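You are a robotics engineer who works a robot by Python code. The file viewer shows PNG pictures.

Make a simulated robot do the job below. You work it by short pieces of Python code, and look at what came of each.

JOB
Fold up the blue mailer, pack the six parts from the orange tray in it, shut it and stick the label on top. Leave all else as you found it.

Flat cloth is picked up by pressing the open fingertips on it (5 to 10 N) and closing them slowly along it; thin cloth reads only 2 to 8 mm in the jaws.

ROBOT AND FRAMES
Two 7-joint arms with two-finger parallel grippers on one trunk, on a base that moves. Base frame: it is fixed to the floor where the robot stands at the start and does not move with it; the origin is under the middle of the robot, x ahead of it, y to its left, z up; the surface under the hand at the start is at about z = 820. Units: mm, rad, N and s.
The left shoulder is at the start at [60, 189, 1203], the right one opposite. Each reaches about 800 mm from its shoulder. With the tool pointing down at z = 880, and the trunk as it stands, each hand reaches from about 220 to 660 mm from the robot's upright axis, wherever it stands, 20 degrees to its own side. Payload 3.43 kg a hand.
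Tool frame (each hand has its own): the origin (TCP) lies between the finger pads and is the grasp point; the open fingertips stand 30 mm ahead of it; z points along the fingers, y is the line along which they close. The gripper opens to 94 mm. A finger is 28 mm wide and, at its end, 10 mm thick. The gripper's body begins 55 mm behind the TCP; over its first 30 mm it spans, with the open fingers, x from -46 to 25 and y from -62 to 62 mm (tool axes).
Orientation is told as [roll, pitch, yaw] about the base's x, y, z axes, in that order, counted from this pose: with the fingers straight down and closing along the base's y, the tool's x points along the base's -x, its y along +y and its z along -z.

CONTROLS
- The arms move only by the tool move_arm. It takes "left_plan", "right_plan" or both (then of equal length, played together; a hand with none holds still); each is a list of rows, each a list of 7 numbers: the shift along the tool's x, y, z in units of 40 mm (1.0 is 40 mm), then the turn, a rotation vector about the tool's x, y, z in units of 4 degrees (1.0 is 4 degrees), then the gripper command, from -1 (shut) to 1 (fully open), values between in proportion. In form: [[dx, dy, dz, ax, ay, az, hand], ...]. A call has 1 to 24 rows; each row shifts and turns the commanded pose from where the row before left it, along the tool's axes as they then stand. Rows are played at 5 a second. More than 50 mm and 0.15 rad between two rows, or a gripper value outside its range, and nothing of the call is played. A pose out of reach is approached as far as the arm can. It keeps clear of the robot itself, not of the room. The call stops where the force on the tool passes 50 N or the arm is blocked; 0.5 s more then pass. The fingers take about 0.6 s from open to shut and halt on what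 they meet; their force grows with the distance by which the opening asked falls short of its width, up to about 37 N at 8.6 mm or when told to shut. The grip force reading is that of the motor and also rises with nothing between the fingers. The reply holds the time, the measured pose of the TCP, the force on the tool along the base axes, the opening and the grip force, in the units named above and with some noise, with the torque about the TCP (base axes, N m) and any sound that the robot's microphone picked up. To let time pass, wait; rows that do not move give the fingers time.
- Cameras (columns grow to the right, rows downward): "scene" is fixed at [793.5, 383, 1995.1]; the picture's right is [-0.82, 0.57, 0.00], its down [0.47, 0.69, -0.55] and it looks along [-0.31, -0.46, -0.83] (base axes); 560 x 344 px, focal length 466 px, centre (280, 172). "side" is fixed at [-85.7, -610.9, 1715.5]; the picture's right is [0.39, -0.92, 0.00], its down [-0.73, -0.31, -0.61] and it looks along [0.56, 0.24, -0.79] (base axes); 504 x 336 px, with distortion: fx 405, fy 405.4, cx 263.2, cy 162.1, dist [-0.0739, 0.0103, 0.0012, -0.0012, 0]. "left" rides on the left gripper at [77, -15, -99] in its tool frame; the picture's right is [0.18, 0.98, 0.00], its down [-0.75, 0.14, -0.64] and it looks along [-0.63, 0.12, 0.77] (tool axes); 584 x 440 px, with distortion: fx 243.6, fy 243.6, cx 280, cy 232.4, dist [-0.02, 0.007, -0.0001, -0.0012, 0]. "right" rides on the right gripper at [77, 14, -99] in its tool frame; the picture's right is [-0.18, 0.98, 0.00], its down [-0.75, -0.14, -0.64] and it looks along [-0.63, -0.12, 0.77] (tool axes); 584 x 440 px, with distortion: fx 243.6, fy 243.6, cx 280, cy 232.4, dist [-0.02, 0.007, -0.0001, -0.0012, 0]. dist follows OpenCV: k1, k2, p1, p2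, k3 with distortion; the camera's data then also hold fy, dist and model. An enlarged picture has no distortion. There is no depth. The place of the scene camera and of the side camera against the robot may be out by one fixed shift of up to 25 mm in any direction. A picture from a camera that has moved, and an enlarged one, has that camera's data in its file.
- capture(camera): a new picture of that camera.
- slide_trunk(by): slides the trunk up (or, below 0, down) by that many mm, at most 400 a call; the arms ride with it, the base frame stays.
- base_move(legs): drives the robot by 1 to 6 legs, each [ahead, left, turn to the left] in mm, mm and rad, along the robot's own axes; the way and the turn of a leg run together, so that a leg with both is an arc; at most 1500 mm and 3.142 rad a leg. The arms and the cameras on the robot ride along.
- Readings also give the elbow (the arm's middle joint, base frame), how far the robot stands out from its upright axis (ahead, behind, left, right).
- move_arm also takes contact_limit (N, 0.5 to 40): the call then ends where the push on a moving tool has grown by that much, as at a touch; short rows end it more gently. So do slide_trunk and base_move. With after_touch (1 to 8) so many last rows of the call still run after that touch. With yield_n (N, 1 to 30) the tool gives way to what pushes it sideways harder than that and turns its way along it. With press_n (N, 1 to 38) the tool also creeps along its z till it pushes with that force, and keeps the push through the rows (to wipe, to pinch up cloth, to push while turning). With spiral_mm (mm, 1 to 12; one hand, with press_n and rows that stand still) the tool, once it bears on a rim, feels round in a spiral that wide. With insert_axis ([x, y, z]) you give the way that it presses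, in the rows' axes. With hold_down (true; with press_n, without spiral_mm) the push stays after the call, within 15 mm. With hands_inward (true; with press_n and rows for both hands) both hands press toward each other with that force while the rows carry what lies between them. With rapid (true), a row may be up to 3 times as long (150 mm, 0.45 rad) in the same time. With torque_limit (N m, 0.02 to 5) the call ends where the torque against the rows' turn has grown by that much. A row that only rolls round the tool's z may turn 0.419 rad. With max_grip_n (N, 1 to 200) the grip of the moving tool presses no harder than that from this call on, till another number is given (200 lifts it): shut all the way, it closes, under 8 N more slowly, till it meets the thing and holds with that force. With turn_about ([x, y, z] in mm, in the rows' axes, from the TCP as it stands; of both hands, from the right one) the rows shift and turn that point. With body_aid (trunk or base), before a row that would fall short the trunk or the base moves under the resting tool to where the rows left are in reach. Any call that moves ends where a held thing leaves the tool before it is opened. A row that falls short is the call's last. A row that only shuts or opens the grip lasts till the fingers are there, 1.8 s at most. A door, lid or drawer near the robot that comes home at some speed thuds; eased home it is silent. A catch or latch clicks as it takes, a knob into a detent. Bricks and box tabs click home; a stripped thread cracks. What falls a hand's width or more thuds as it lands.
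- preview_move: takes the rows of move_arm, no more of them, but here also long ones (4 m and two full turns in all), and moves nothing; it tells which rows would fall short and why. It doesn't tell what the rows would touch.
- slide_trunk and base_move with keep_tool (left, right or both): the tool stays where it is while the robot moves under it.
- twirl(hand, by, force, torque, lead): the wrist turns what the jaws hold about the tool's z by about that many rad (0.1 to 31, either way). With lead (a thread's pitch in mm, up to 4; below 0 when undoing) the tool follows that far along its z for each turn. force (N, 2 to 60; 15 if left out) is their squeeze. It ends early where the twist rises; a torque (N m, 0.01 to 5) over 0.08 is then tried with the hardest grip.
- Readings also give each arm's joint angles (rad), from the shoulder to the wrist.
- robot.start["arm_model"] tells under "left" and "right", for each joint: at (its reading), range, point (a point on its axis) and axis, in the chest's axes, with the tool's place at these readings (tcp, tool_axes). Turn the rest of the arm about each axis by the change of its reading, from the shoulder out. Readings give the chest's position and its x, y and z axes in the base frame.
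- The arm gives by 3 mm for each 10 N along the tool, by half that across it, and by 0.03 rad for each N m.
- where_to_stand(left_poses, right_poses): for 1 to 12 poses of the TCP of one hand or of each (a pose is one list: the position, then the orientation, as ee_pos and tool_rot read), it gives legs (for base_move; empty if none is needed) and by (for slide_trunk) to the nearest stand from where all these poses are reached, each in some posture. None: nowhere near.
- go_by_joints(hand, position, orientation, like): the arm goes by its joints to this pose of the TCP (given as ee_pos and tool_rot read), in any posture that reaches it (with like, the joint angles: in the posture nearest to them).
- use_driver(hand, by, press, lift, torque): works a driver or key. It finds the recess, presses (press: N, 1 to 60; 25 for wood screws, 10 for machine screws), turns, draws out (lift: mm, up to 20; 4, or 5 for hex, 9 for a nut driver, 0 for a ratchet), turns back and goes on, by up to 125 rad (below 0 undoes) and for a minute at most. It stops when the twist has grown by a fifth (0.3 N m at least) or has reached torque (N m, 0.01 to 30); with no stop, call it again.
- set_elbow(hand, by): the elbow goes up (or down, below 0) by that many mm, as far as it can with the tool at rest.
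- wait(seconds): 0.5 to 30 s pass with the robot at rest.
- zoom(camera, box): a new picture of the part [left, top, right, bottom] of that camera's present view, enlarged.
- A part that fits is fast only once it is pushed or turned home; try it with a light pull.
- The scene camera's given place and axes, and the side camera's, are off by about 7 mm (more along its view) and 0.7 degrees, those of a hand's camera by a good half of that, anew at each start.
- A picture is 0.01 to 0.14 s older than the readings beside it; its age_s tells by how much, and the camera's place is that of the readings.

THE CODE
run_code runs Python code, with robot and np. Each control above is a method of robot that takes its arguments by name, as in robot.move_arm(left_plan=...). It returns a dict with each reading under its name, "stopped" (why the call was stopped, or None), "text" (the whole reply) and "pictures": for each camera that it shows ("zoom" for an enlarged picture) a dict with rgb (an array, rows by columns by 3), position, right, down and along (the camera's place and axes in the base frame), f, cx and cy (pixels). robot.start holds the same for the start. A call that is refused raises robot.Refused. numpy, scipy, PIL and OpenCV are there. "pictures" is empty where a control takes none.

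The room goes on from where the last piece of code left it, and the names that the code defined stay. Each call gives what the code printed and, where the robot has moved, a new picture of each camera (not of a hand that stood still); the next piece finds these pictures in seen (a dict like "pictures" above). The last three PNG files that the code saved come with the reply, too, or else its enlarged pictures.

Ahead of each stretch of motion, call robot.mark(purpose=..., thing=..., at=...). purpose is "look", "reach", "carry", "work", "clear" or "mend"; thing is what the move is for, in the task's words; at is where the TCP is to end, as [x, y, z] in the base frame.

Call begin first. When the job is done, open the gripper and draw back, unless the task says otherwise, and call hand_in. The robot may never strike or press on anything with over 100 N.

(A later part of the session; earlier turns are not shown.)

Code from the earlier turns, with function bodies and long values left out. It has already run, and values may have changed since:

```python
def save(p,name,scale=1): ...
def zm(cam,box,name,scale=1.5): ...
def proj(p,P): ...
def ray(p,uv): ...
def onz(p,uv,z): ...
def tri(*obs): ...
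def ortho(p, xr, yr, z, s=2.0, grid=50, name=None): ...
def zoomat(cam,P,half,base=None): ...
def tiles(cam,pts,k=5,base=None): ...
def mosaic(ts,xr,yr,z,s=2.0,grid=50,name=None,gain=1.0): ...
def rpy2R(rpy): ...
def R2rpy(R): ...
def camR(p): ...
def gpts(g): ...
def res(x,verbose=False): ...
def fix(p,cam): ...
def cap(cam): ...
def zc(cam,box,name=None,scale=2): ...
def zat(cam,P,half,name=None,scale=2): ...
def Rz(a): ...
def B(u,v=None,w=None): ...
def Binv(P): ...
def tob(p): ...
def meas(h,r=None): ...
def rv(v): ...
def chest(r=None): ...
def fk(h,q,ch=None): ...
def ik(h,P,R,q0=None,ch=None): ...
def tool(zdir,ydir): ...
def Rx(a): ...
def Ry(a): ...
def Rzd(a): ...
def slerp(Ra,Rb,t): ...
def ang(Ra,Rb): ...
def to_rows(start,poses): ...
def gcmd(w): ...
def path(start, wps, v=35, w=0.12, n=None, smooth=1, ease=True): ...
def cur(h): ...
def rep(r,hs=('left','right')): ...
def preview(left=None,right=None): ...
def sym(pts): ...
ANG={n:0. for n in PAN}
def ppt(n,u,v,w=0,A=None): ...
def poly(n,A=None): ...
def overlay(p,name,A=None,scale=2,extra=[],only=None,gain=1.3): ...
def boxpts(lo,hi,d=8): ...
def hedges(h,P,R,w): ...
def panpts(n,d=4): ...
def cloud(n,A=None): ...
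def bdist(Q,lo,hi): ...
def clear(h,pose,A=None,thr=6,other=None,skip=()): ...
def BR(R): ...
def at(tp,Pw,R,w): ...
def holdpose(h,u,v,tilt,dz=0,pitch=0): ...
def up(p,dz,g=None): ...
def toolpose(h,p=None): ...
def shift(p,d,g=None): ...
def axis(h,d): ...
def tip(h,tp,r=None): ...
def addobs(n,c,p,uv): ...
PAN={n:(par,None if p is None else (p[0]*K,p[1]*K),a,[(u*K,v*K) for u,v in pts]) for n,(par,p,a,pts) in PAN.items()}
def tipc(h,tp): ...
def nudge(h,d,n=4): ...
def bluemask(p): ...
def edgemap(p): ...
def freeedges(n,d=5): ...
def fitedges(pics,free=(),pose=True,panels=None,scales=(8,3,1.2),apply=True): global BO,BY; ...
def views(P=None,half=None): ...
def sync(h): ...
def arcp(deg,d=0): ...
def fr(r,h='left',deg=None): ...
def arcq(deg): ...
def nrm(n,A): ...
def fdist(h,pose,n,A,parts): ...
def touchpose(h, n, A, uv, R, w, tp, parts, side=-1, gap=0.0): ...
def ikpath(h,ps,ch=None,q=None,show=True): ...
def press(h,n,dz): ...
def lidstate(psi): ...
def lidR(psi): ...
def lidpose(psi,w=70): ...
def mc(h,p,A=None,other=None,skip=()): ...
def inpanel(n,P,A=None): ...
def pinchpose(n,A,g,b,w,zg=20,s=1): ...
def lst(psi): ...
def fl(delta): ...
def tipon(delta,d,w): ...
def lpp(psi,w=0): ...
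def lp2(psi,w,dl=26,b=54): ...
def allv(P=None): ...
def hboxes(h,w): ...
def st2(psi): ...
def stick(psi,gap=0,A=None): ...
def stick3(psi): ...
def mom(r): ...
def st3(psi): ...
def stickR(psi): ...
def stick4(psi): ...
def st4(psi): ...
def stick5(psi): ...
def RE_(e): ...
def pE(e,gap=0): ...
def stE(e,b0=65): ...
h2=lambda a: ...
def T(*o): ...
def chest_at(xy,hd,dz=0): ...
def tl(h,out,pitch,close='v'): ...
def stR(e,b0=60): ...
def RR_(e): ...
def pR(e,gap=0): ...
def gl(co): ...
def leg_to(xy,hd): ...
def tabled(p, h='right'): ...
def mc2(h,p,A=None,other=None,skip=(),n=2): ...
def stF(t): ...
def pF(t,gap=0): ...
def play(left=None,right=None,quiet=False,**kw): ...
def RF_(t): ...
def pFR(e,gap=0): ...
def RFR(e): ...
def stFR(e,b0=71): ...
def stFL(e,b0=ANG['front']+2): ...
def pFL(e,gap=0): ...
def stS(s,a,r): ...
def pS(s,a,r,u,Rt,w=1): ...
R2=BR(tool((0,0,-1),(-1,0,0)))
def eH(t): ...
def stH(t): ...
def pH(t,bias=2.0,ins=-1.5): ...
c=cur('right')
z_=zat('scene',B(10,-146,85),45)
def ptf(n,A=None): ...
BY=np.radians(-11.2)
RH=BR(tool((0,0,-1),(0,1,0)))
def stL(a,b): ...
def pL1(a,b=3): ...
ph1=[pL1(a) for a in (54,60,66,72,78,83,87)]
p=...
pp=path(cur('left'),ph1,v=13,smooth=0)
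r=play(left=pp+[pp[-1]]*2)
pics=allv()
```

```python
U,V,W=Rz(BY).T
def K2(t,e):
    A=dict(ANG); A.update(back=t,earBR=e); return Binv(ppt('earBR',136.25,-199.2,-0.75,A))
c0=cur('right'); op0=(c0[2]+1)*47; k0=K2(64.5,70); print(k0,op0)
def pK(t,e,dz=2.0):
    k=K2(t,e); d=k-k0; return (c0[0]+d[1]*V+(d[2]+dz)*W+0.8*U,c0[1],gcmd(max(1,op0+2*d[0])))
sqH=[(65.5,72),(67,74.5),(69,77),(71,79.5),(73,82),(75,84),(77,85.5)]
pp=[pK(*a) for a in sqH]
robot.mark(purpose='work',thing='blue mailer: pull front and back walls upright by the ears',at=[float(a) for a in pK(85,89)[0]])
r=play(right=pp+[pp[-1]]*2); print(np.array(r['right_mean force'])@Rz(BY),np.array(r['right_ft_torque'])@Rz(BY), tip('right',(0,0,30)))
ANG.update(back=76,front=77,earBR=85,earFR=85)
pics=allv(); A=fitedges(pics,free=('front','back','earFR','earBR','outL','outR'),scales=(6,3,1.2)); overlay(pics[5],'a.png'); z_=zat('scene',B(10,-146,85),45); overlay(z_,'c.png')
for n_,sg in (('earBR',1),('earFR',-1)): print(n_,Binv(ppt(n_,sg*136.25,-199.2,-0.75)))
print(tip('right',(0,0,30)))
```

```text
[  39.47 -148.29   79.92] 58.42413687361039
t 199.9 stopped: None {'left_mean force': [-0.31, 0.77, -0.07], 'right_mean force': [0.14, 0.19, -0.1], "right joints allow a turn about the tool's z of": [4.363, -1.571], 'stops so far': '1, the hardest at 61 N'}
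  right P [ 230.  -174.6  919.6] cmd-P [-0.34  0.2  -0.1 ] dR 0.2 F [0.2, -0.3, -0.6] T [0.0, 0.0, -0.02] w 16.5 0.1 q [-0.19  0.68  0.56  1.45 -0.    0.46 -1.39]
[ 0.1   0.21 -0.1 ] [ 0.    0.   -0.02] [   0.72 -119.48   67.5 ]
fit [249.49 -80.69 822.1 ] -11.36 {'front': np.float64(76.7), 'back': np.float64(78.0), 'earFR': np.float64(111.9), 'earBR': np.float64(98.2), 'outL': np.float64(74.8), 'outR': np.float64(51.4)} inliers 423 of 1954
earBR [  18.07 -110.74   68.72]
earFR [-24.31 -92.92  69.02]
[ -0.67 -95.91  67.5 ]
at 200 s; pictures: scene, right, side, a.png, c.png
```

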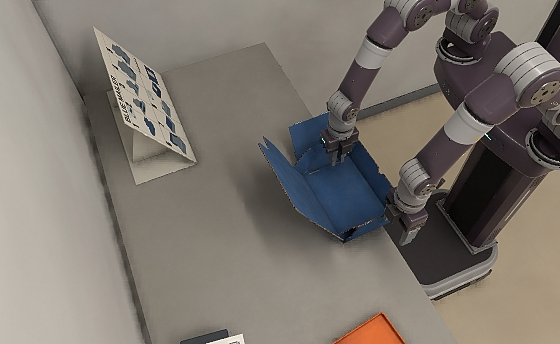

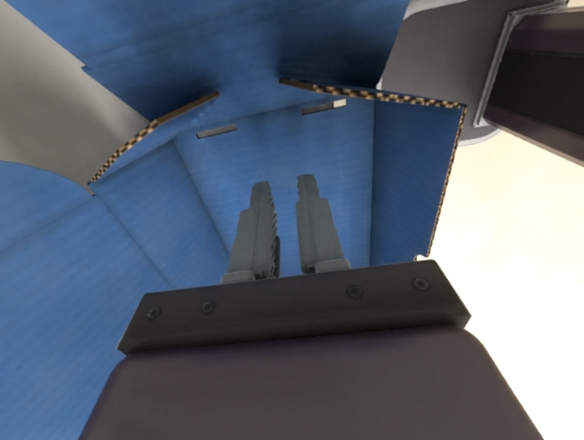

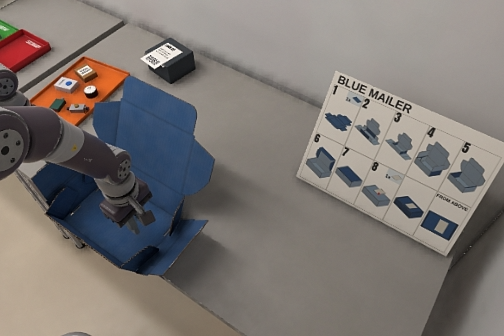

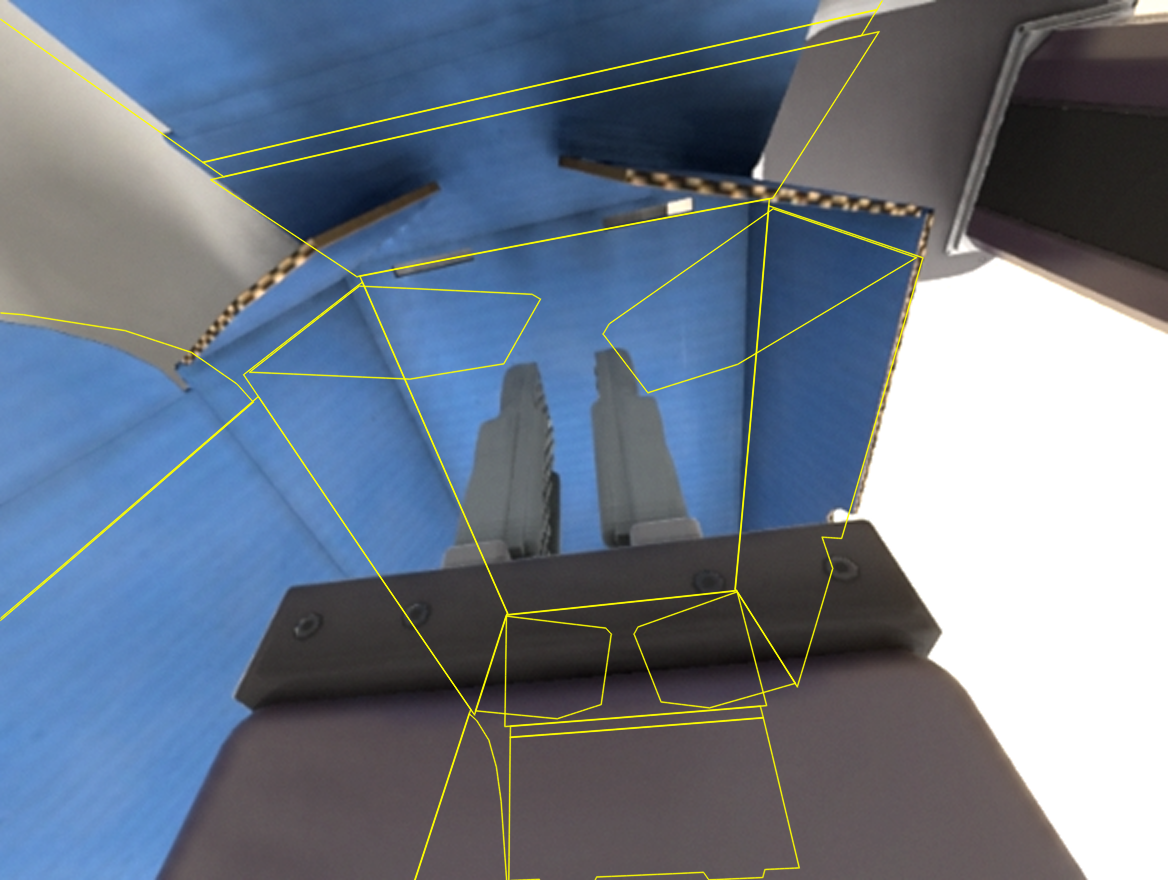

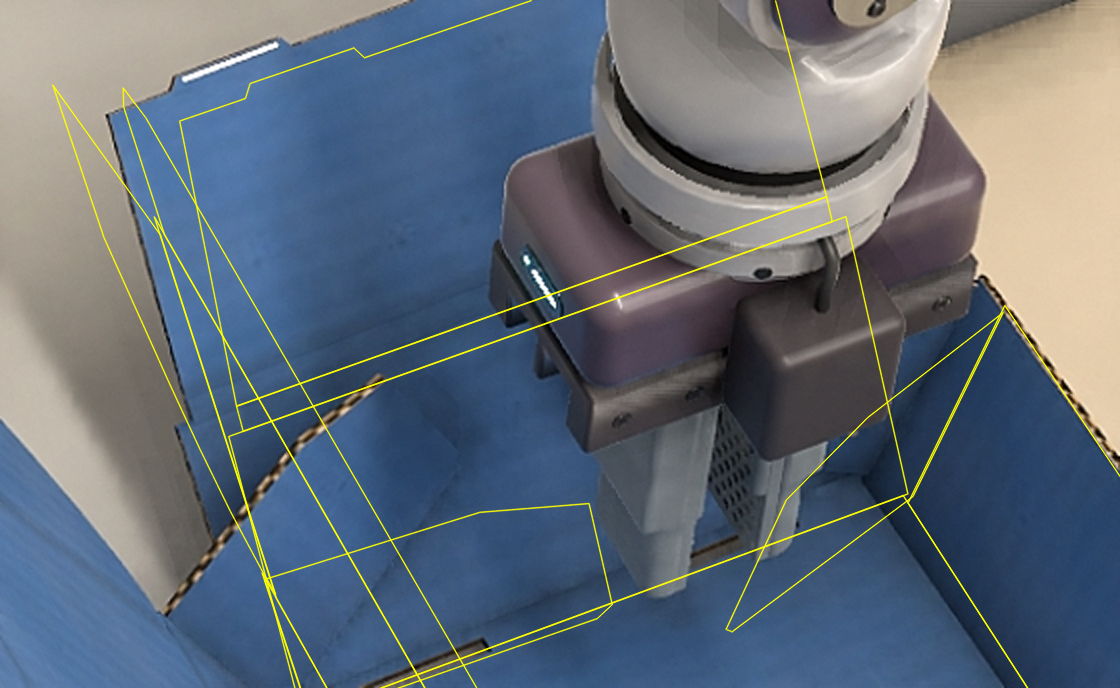

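```python
BO=np.array([252.,-82,822.1]); BY=np.radians(-8); ANG.update(back=58,front=66,earBR=70,earFR=70,outR=46,outL=75,inL=3,spineL=3,earFL=78,earBL=78)
A=fitedges(pics,free=('back',),scales=(15,8,4))
A=fitedges(pics,free=('front','back','earFR','earBR','outL','outR','inL'),scales=(6,3,1.2)); overlay(pics[5],'a.png'); overlay(pics[0],'b.png'); overlay(pics[1],'c.png')
print(tip('right',(0,0,30)),tip('left',(0,-42,30)))
```

```text
fit [253.39 -88.26 822.1 ] -9.85 {'back': np.float64(62.5)} inliers 1134 of 2929
fit [251.01 -88.7  822.1 ] -9.48 {'front': np.float64(71.9), 'back': np.float64(62.0), 'earFR': np.float64(69.6), 'earBR': np.float64(70.4), 'outL': np.float64(75.2), 'outR': np.float64(46.0), 'inL': np.float64(2.2)} inliers 945 of 1936
[ -6.63 -88.18  67.5 ] [-10.9  160.77 135.63]
at 200 s; pictures: a.png, b.png, c.png
```

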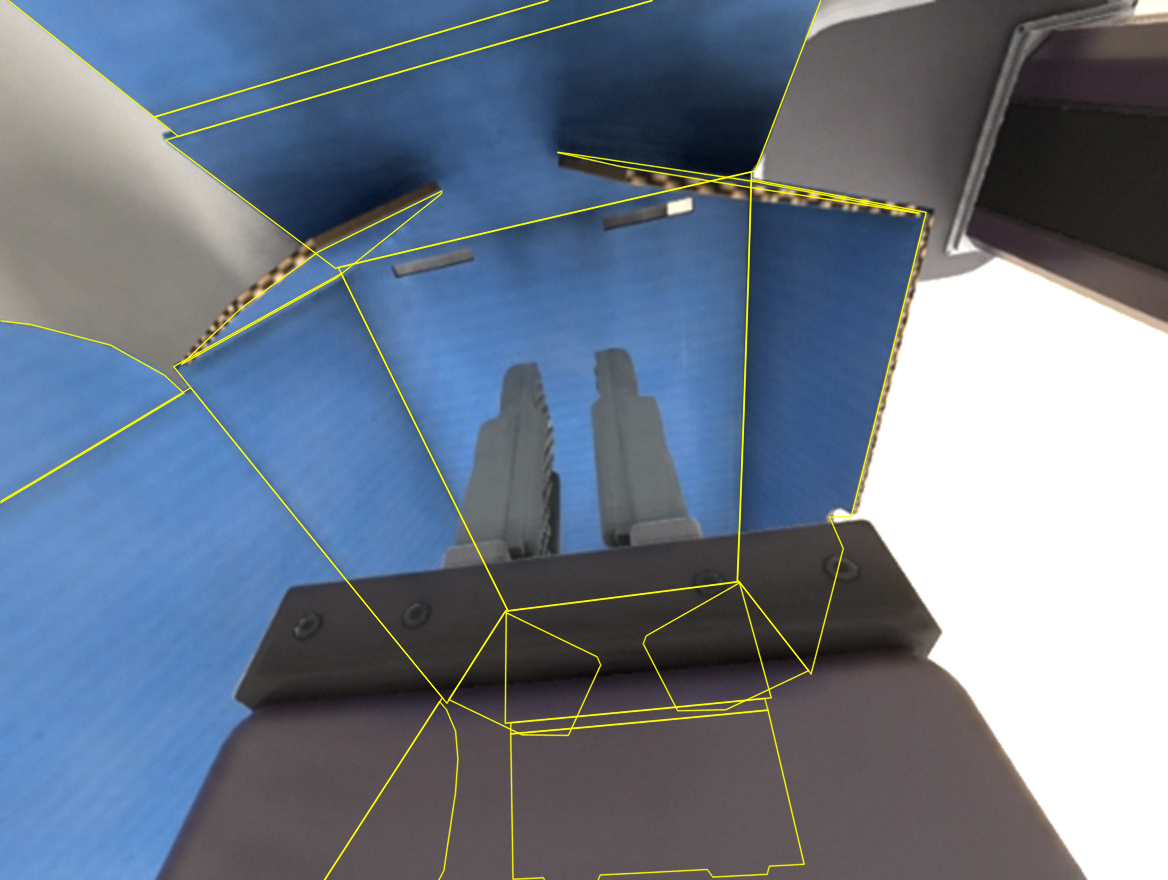

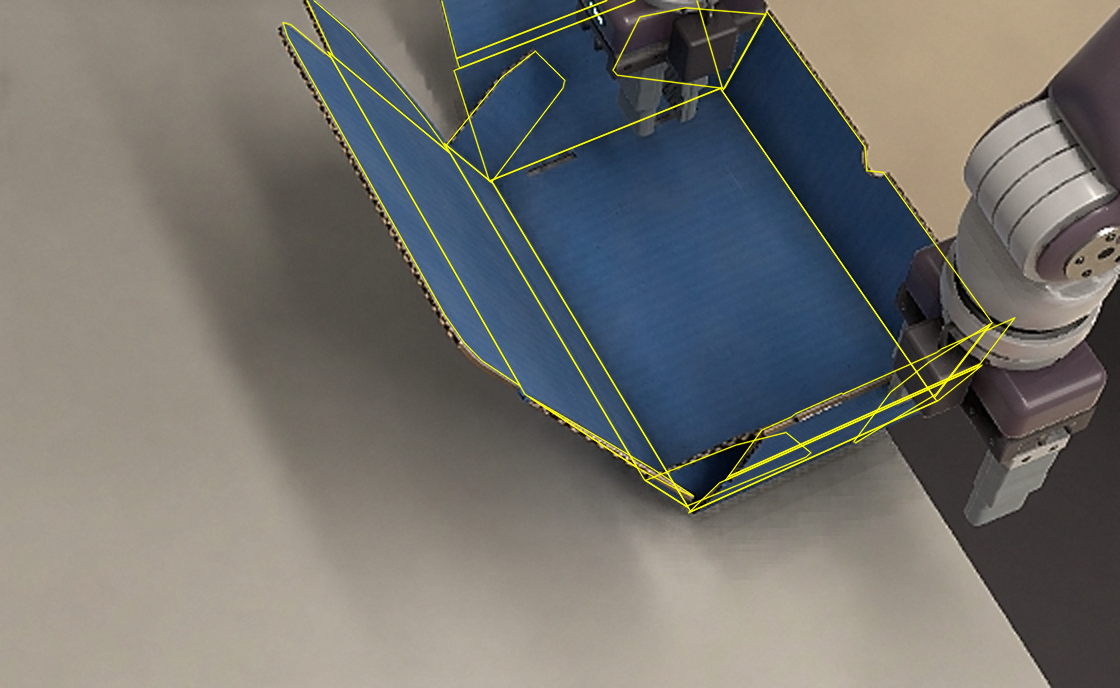

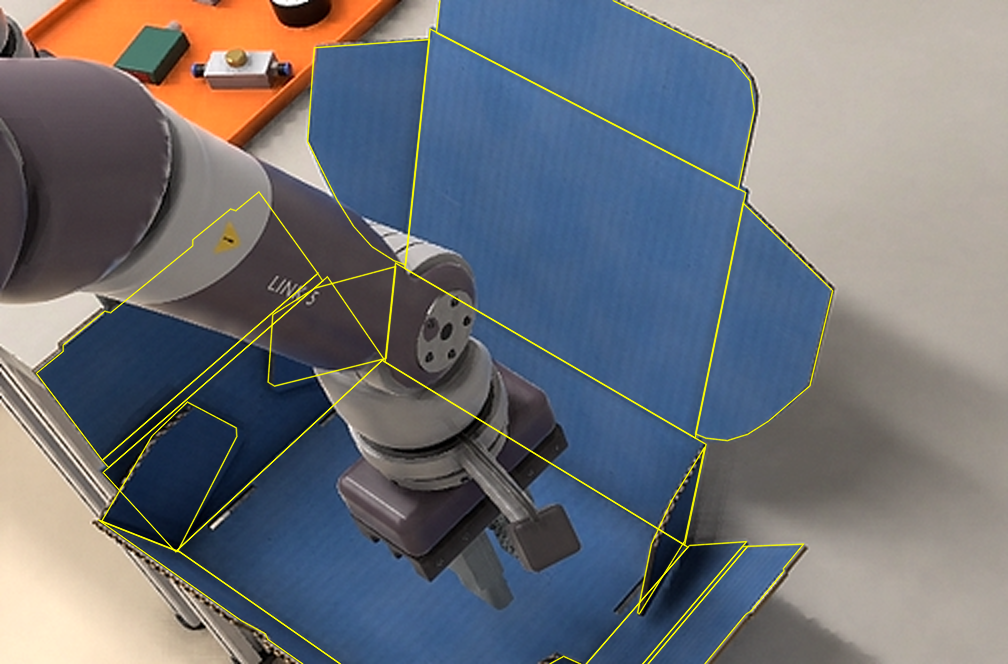

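```python
U,V,W=Rz(BY).T; R2=BR(tool((0,0,-1),(-1,0,0)))
def cpt(t,e,s):
    # point of the ear's sloping top edge at distance s from its crease (back ear; the front one is its mirror)
    A=dict(ANG); A.update(back=t,earBR=e); h=np.interp(s,[0,52.2,77.4],[70.6,67.1,54.7]); return Binv(ppt('earBR',81.55+h,-121.8-s,-0.75,A))
from scipy.optimize import brentq
def pG(t,e,sb,sf,dv=4,bias=1.3,tf0=71):
    b=cpt(t,e,sb); f0=cpt(tf0,e,sf)
    f=f0 if f0[2]<=b[2] else cpt(brentq(lambda x:cpt(x,e,sf)[2]-b[2],tf0,100),e,sf)
    ub=b[0]-8.3; uf=-f[0]+8.3; op=min(94,ub-uf)
    return at((0,0,30),B(ub-op/2,b[1]-dv,b[2]-bias),R2,op)
sq1=[(62,70,63,61),(64,72,63.3,61),(66,74,63.6,61),(68,76,64,61.5),(70,78,64.3,62),(72,79.5,64.6,62.5),(74,81,65,63),(76,82.5,65.3,63.5)]
g1=[pG(*a) for a in sq1]
for a,p in zip(sq1,g1): print(a,Binv(p[0]+p[1]@[0,0,30]).round(1),round((p[2]+1)*47,1))
sync('right'); c=cur('right'); p0=up(g1[0],9)
pp=path(c,[(c[0]+[0,0,26],c[1],gcmd(50)),up(p0,4),p0],v=20); print([mc2('right',p,n=1) for p in pp])
robot.mark(purpose='mend',thing='blue mailer: right ears again',at=[float(a) for a in g1[0][0]])
r=play(right=pp+[pp[-1]]); sync('right')
pics=allv(); A=fitedges(pics,free=('front','back','earFR','earBR','outL','outR'),scales=(3,1.2)); overlay(pics[5],'a.png',extra=hedges('right',*toolpose('right'),94)[:12]); z_=zat('scene',B(10,-146,85),45); overlay(z_,'c.png',extra=hedges('right',*toolpose('right'),94)[:12])
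print(tip('right',(0,0,30)),tipc('right',(0,0,30)))
```

```text
(62, 70, 63, 61) [   5.2 -147.4   80.3] 89.5
(64, 72, 63.3, 61) [   3.7 -145.4   79.7] 85.0
(66, 74, 63.6, 61) [   2.1 -143.3   79. ] 80.7
(68, 76, 64, 61.5) [   0.7 -141.3   78. ] 75.9
(70, 78, 64.3, 62) [  -0.6 -139.2   76.9] 71.3
(72, 79.5, 64.6, 62.5) [  -0.8 -137.6   75.6] 65.0
(74, 81, 65, 63) [  -0.7 -136.    74.1] 58.1
(76, 82.5, 65.3, 63.5) [  -0.6 -134.3   72.5] 51.5
['table 80', 'table 91', 'f+/earFR 28', 'f-/earBR 13', 'f-/earBR 10', 'f-/earBR 8']
t 201.8 stopped: None {"right joints allow a turn about the tool's z of": [4.538, -1.396], 'stops so far': '1, the hardest at 61 N'}
  right P [ 230.9 -233.8  941. ] cmd-P [ 1.01 -1.12  0.39] dR 0.7 F [-0.9, 0.3, -0.4] T [-0.02, 0.0, 0.01] w 89.8 0.1 q [-0.04  0.64  0.53  1.45  0.02  0.52 -1.58]
fit [250.58 -90.68 822.1 ] -9.23 {'front': np.float64(72.1), 'back': np.float64(61.8), 'earFR': np.float64(71.1), 'earBR': np.float64(70.2), 'outL': np.float64(74.6), 'outR': np.float64(45.3)} inliers 954 of 1942
[   3.5  -144.12   88.9 ] [   3.94 -143.27   88.75]
at 202 s; pictures: scene, right, side, a.png, c.png
```

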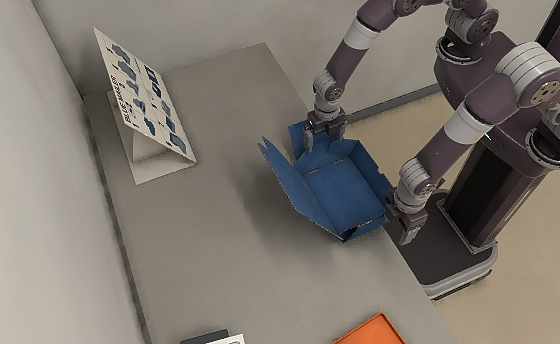

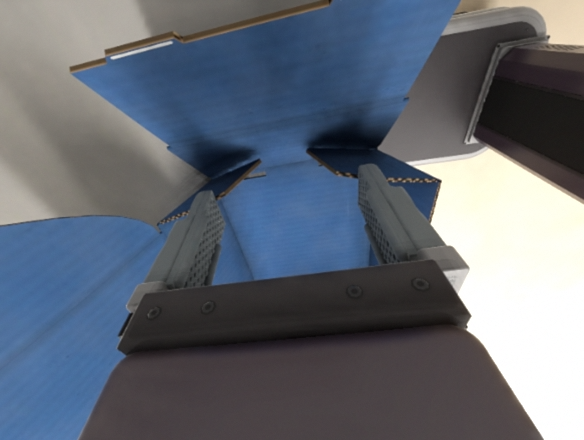

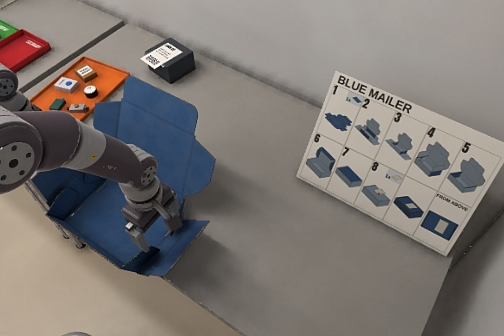

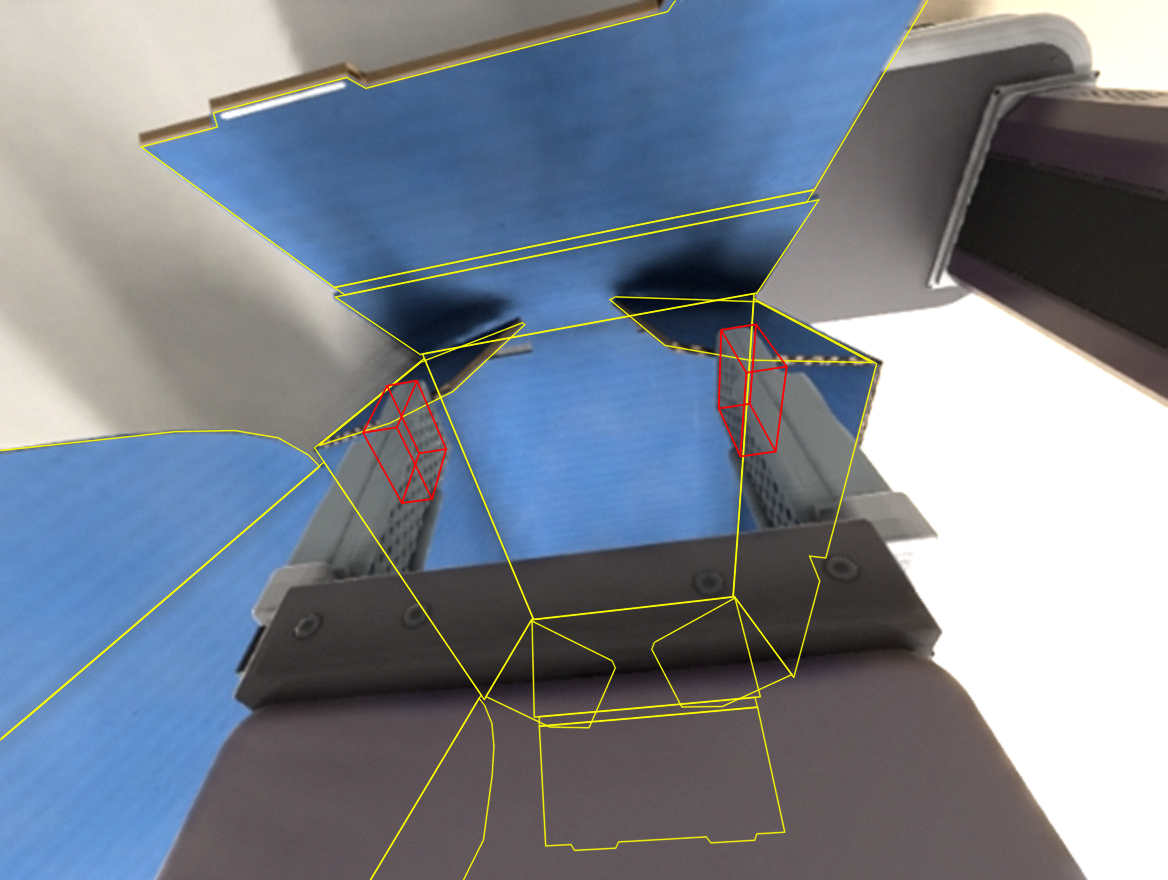

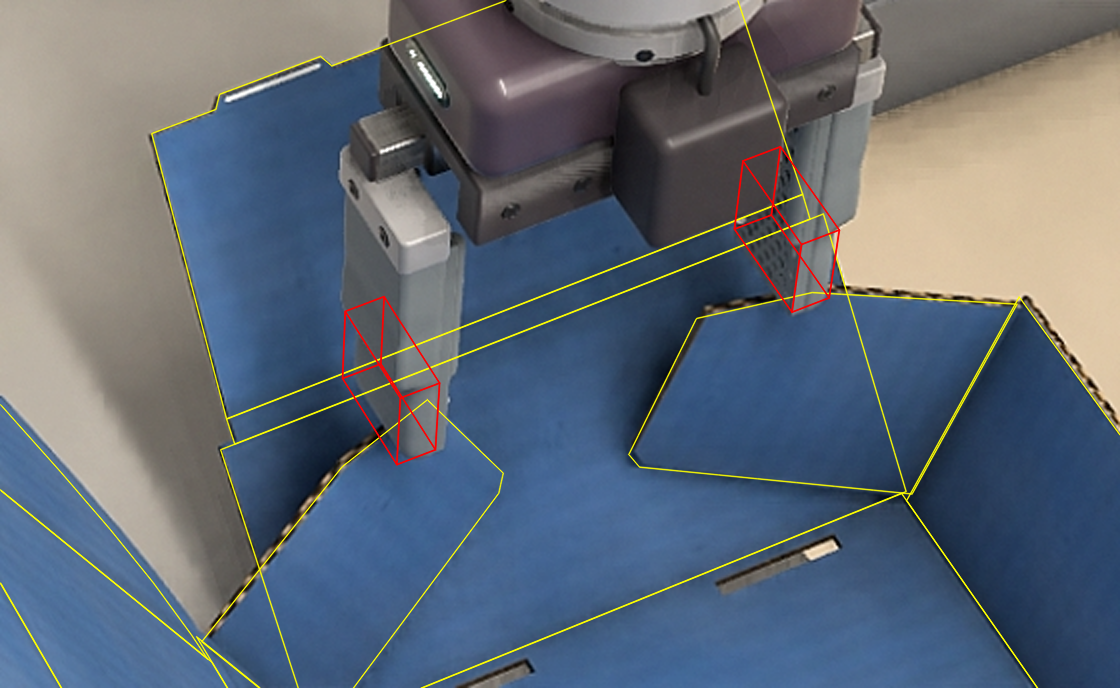

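```python
U,V,W=Rz(BY).T; R2=BR(tool((0,0,-1),(-1,0,0))); BO=BO-0.7*V
sq1=[(62,70,61,59),(63.5,71.5,61.3,59),(65,73,61.6,59),(67,75,62,59.5),(69,77,62.3,60),(71,79,62.6,60.5),(73,80.5,63,61)]
g1=[pG(*a,tf0=70,dv=3,bias=1.0) for a in sq1]
robot.mark(purpose='work',thing='blue mailer: pull front and back walls upright by the ears',at=[float(a) for a in g1[-1][0]])
r=play(right=[up(g1[0],4),up(g1[0],1)]+g1+[g1[-1]]*2); print(np.array(r['right_mean force'])@Rz(BY),np.array(r['right_ft_torque'])@Rz(BY), tip('right',(0,0,30)))
ANG.update(back=72,front=73,earBR=78,earFR=78)
pics=allv(); A=fitedges(pics,free=('front','back','earFR','earBR','outL','outR'),scales=(5,2.5,1.2)); overlay(pics[5],'a.png'); z_=zat('scene',B(10,-146,85),45); overlay(z_,'c.png')
for n_,sg in (('earBR',1),('earFR',-1)): print(n_,Binv(ppt(n_,sg*136.25,-199.2,-0.75)))
print(tip('right',(0,0,30)))
```

```text
t 204.0 stopped: None {'left_mean force': [-0.01, 0.22, 0.15], 'right_mean force': [-1.04, -1.33, 5.81], "right joints allow a turn about the tool's z of": [4.538, -1.396], 'stops so far': '1, the hardest at 61 N'}
  right P [ 227.8 -225.9  929. ] cmd-P [ 0.26  1.17 -1.4 ] dR 0.6 F [-0.9, -1.4, 4.8] T [-0.06, -0.01, -0.05] w 65.4 0.0 q [-0.07  0.65  0.55  1.45 -0.02  0.48 -1.52]
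[-0.81 -1.48  5.81] [-0.06 -0.02 -0.05] [  -0.65 -136.69   76.9 ]
fit [249.16 -91.51 822.1 ] -9.58 {'front': np.float64(71.5), 'back': np.float64(69.4), 'earFR': np.float64(72.9), 'earBR': np.float64(73.0), 'outL': np.float64(74.2), 'outR': np.float64(45.2)} inliers 916 of 1949
earBR [  31.56 -144.49   76.49]
earFR [ -28.72 -144.55   74.56]
[   1.47 -136.34   76.9 ]
at 204 s; pictures: scene, right, side, a.png, c.png
```

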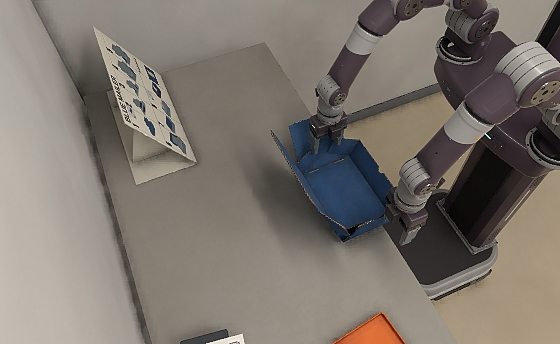

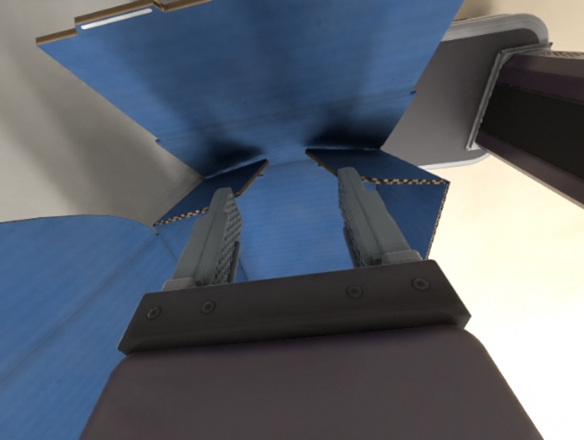

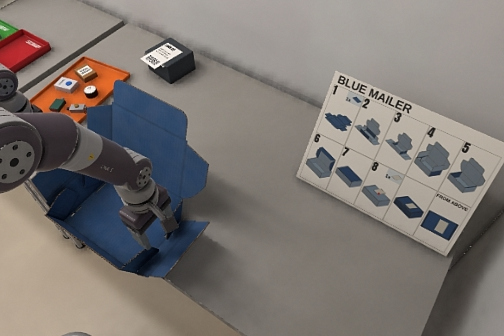

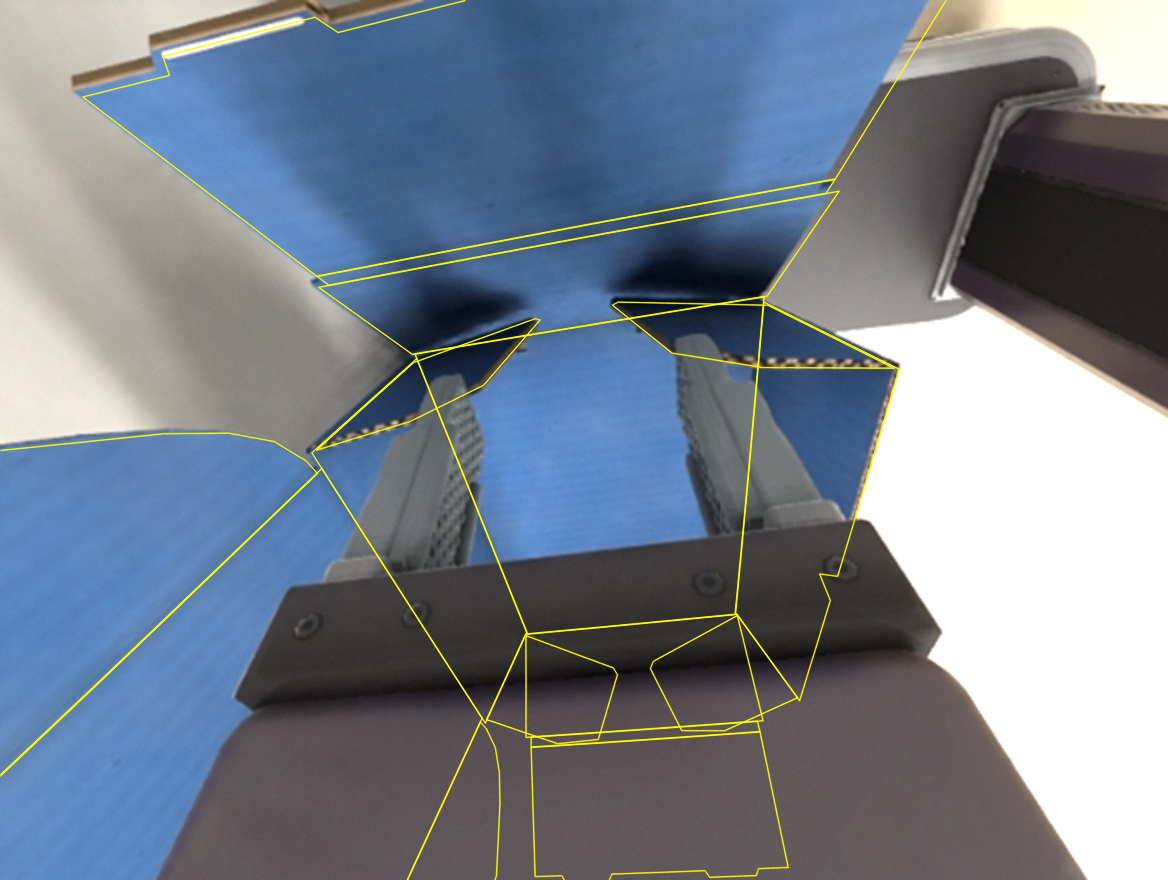

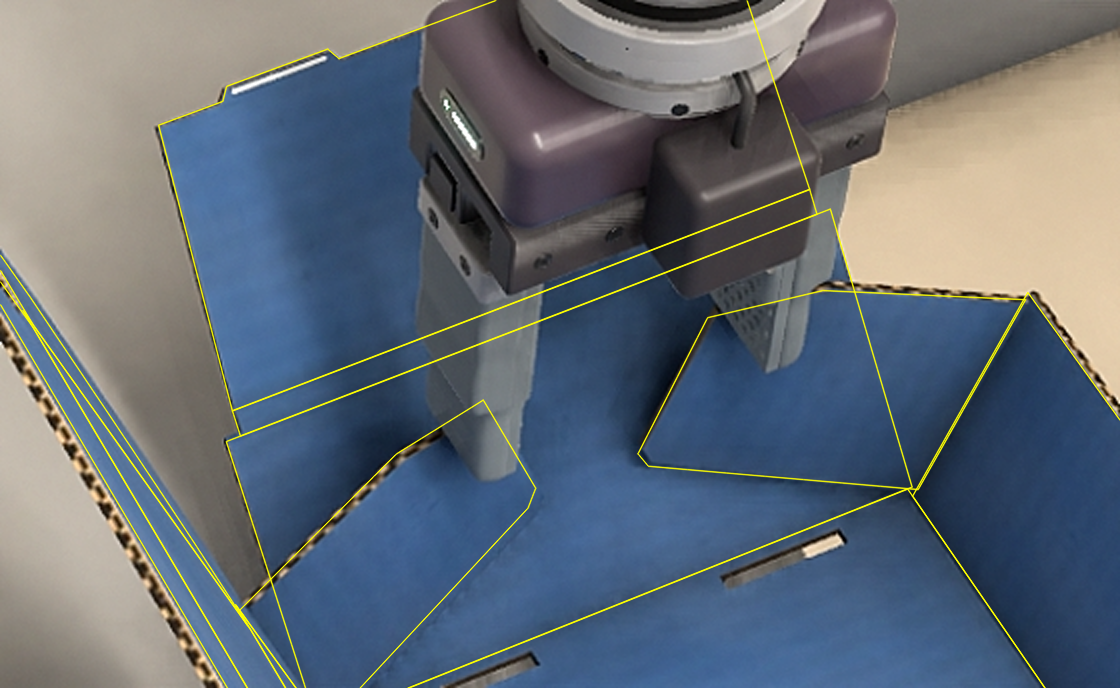

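```python
U,V,W=Rz(BY).T; RH=BR(tool((0,0,-1),(0,1,0))); sync('left')
pl_=path(cur('left'),[pL1(80),pL1(87)],v=10,smooth=0); print(len(pl_))
r=play(left=pl_,quiet=True)
def pG2(t,e,s,tilt,dv,bias):
    b=cpt(t,e,s); op=2*(b[0]-8.3); Rt=BR(tool((0,np.sin(np.radians(tilt)),-np.cos(np.radians(tilt))),(-1,0,0)))
    return at((dv,0,30),B(0.4,b[1],b[2]-bias),Rt,op)
sq2=[(72,74,66,2,3),(74,75,66,4,3),(76,76,66,6,3),(78,77.5,66,8,3),(80,79,66,8,3)]
g2=[pG2(*a,1.6) for a in sq2]
for a,p in zip(sq2,g2): print(a,Binv(p[0]+p[1]@[0,0,30]).round(1),round((p[2]+1)*47,1))
r=play(right=g2+[g2[-1]]*2); print(np.array(r['right_mean force'])@Rz(BY),np.array(r['right_ft_torque'])@Rz(BY), tip('right',(0,0,30)))
ANG.update(back=79,front=79,earBR=79,earFR=79); ANG.update(stL(86,4))
pics=allv(); A=fitedges(pics,free=('front','back','earFR','earBR','outL','outR'),scales=(5,2.5,1.2)); overlay(pics[5],'a.png'); z_=zat('scene',B(10,-146,85),45); overlay(z_,'c.png'); overlay(pics[4],'b.png')
for n_,sg in (('earBR',1),('earFR',-1)): print(n_,Binv(ppt(n_,sg*136.25,-199.2,-0.75)))
print(tip('right',(0,0,30)))
```

```text
5
(72, 74, 66, 2, 3) [   0.4 -137.    74.7] 63.1
(74, 75, 66, 4, 3) [   0.4 -135.9   73.4] 57.2
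(76, 76, 66, 6, 3) [   0.4 -134.8   72. ] 51.5
(78, 77.5, 66, 8, 3) [   0.4 -133.1   70.5] 45.6
(80, 79, 66, 8, 3) [   0.4 -131.4   68.7] 39.9
t 207.0 stopped: None {'left_mean force': [-0.06, 0.5, -0.69], 'right_mean force': [-2.17, -3.87, 12.51], "right joints allow a turn about the tool's z of": [4.887, -1.047], 'stops so far': '1, the hardest at 61 N'}
  right P [ 226.7 -227.7  923.8] cmd-P [ 0.27  2.39 -3.28] dR 0.9 F [-1.3, -3.8, 13.0] T [-0.21, 0.0, -0.03] w 38.8 0.1 q [ 0.01  0.66  0.57  1.43  0.27  0.49 -1.85]
[-1.5  -4.18 12.51] [-0.21 -0.03 -0.03] [   0.77 -134.22   71.94]
fit [248.76 -91.55 822.1 ] -9.9 {'front': np.float64(77.0), 'back': np.float64(75.7), 'earFR': np.float64(73.3), 'earBR': np.float64(74.4), 'outL': np.float64(85.6), 'outR': np.float64(43.8)} inliers 891 of 1984
earBR [  22.87 -142.6    70.7 ]
earFR [ -21.69 -144.07   69.25]
[   1.9  -134.12   71.94]
at 207 s; pictures: scene, right, left, side, a.png, c.png, b.png
```

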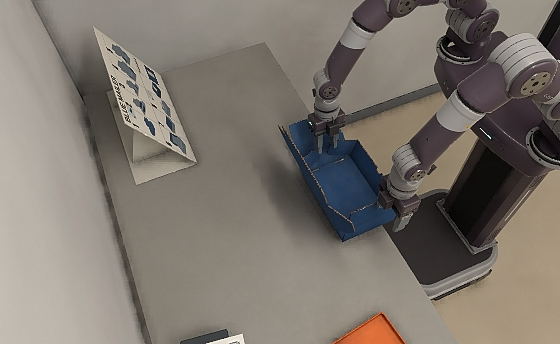

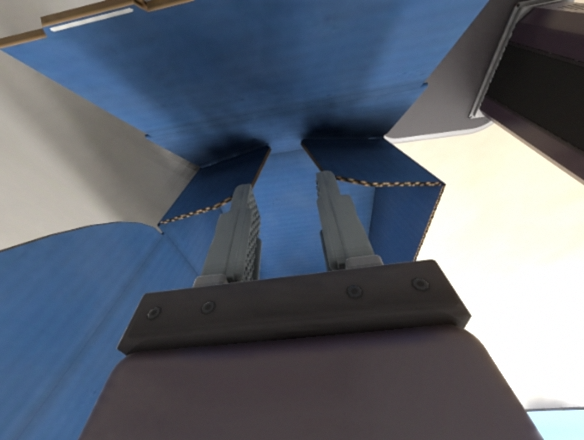

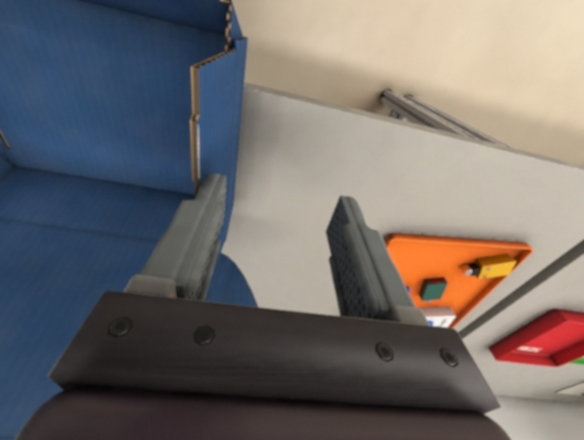

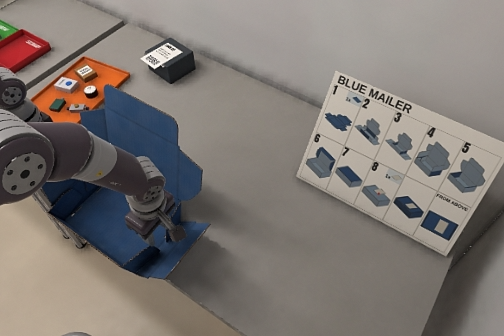

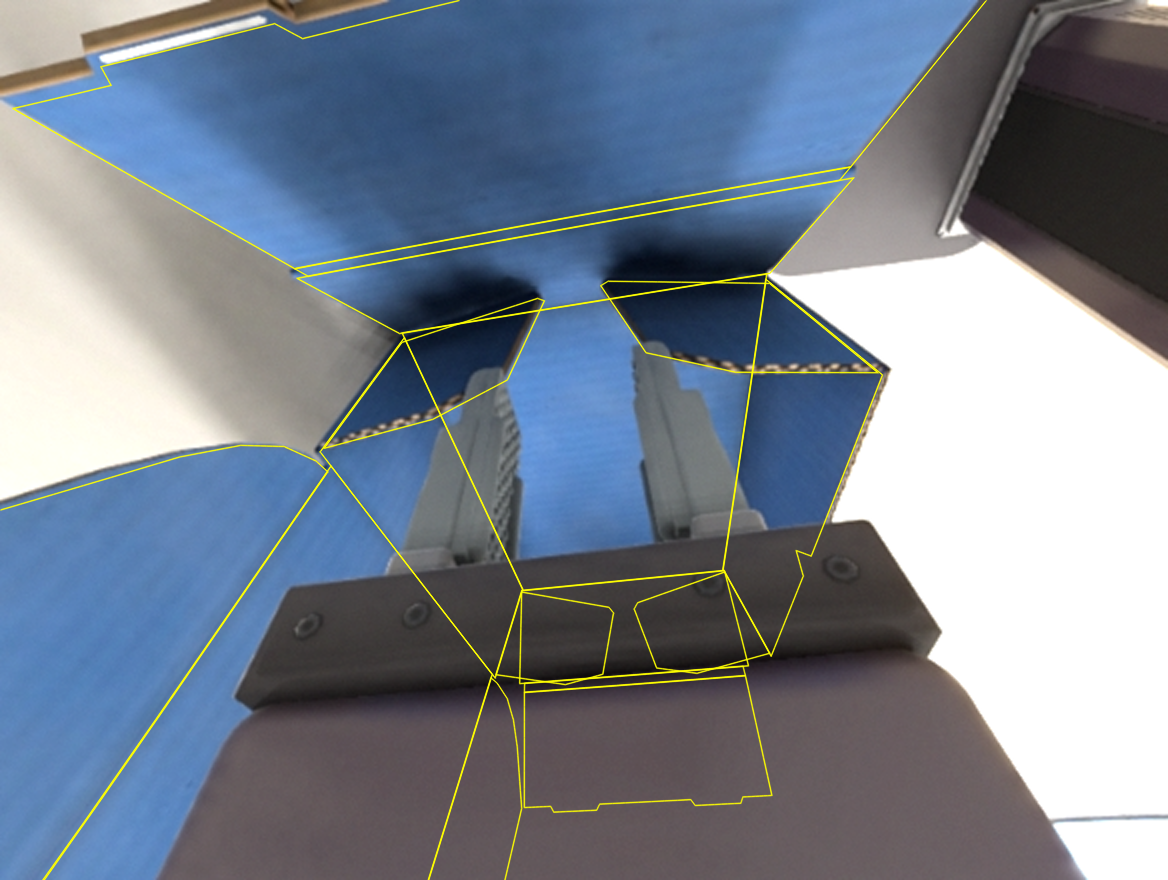

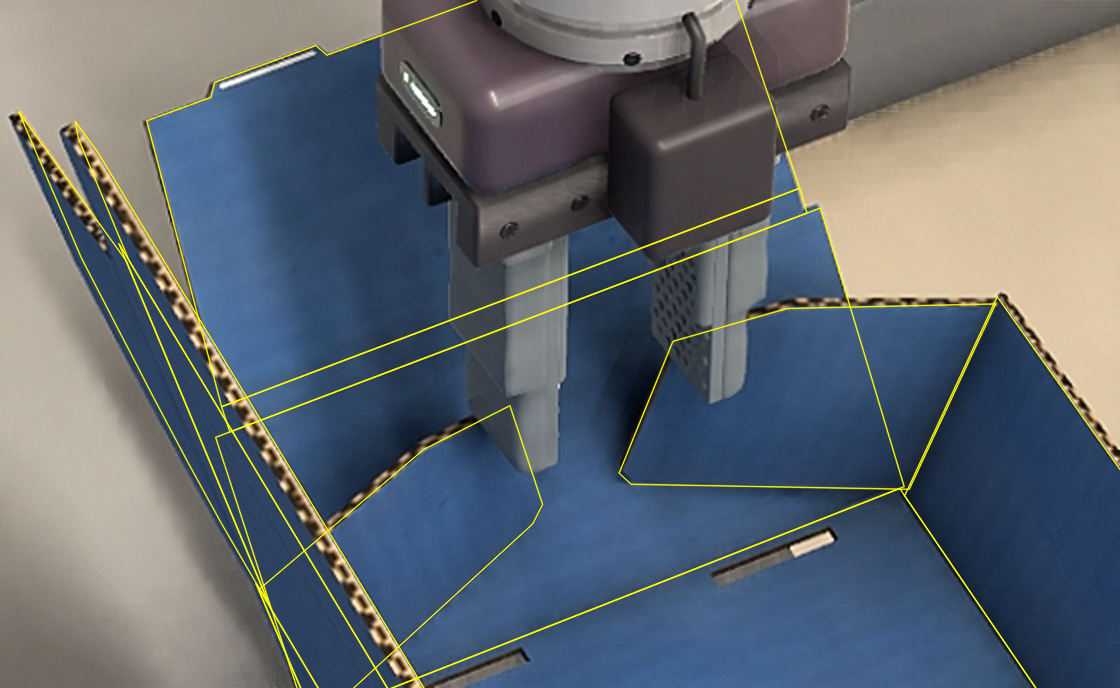

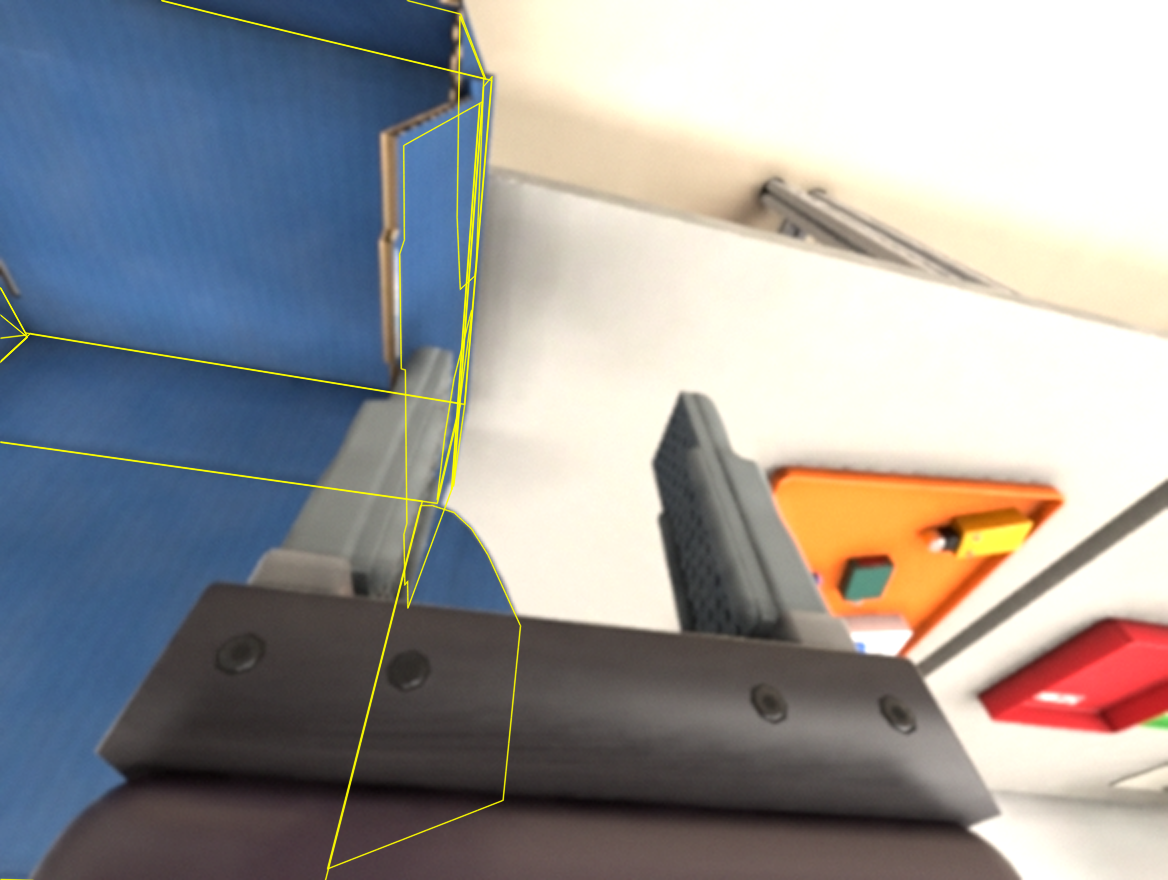

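```python
U,V,W=Rz(BY).T
c0=cur('right'); op0=(c0[2]+1)*47; k0=cpt(76.3,74,72)
def pK(t,e,dz=0,dv=0):
    d=cpt(t,e,72)-k0; return (c0[0]+(d[1]+dv)*V+(d[2]+dz)*W,c0[1],gcmd(max(1,op0+2*d[0])))
sqH=[(77.3,75.7),(78.3,77.4),(79.4,79),(80.5,80.5),(81.7,82)]
pp=[pK(*a) for a in sqH]; print([round((p[2]+1)*47,1) for p in pp],op0)
rows=[(p[0],p[1],g) for p,g in zip(pp+[pp[-1]],[c0[2]]+[p[2] for p in pp])]
r=play(right=rows+[rows[-1]]*2); print(np.array(r['right_mean force'])@Rz(BY),np.array(r['right_ft_torque'])@Rz(BY), tip('right',(0,0,30)))
ANG.update(back=81.5,front=82,earBR=81,earFR=81); ANG.update(stL(85,5))
pics=allv(); A=fitedges(pics,free=('front','back','earFR','earBR','outL','outR'),scales=(5,2.5,1.2)); overlay(pics[5],'a.png'); z_=zat('scene',B(10,-146,85),45); overlay(z_,'c.png'); overlay(pics[4],'b.png')
for n_,sg in (('earBR',1),('earFR',-1)): print(n_,Binv(ppt(n_,sg*136.25,-199.2,-0.75)))
print(tip('right',(0,0,30)))
```

```text
[np.float64(36.3), np.float64(32.9), np.float64(29.4), np.float64(26.1), np.float64(22.7)] 39.88812156637983
t 209.1 stopped: None {'left_mean force': [0.5, 0.48, -0.34], 'right_mean force': [-2.34, -2.07, 14.32], "right joints allow a turn about the tool's z of": [4.887, -1.222], 'stops so far': '1, the hardest at 61 N'}
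  right P [ 230.  -218.1  919.7] cmd-P [-1.34  2.47 -4.25] dR 0.7 F [-2.4, -1.9, 11.6] T [-0.13, 0.02, -0.02] w 21.6 0.0 q [-0.02  0.68  0.57  1.42  0.27  0.49 -1.83]
[-1.95 -2.44 14.32] [-0.13 -0.   -0.02] [   3.3  -124.07   67.85]
fit [248.84 -90.63 822.1 ] -9.94 {'front': np.float64(81.5), 'back': np.float64(80.8), 'earFR': np.float64(80.2), 'earBR': np.float64(80.2), 'outL': np.float64(86.4), 'outR': np.float64(43.5)} inliers 941 of 2011
earBR [  15.02 -134.98   65.43]
earFR [ -14.27 -134.99   64.66]
[   3.46 -124.98   67.85]
at 209 s; pictures: scene, right, side, a.png, c.png, b.png
```

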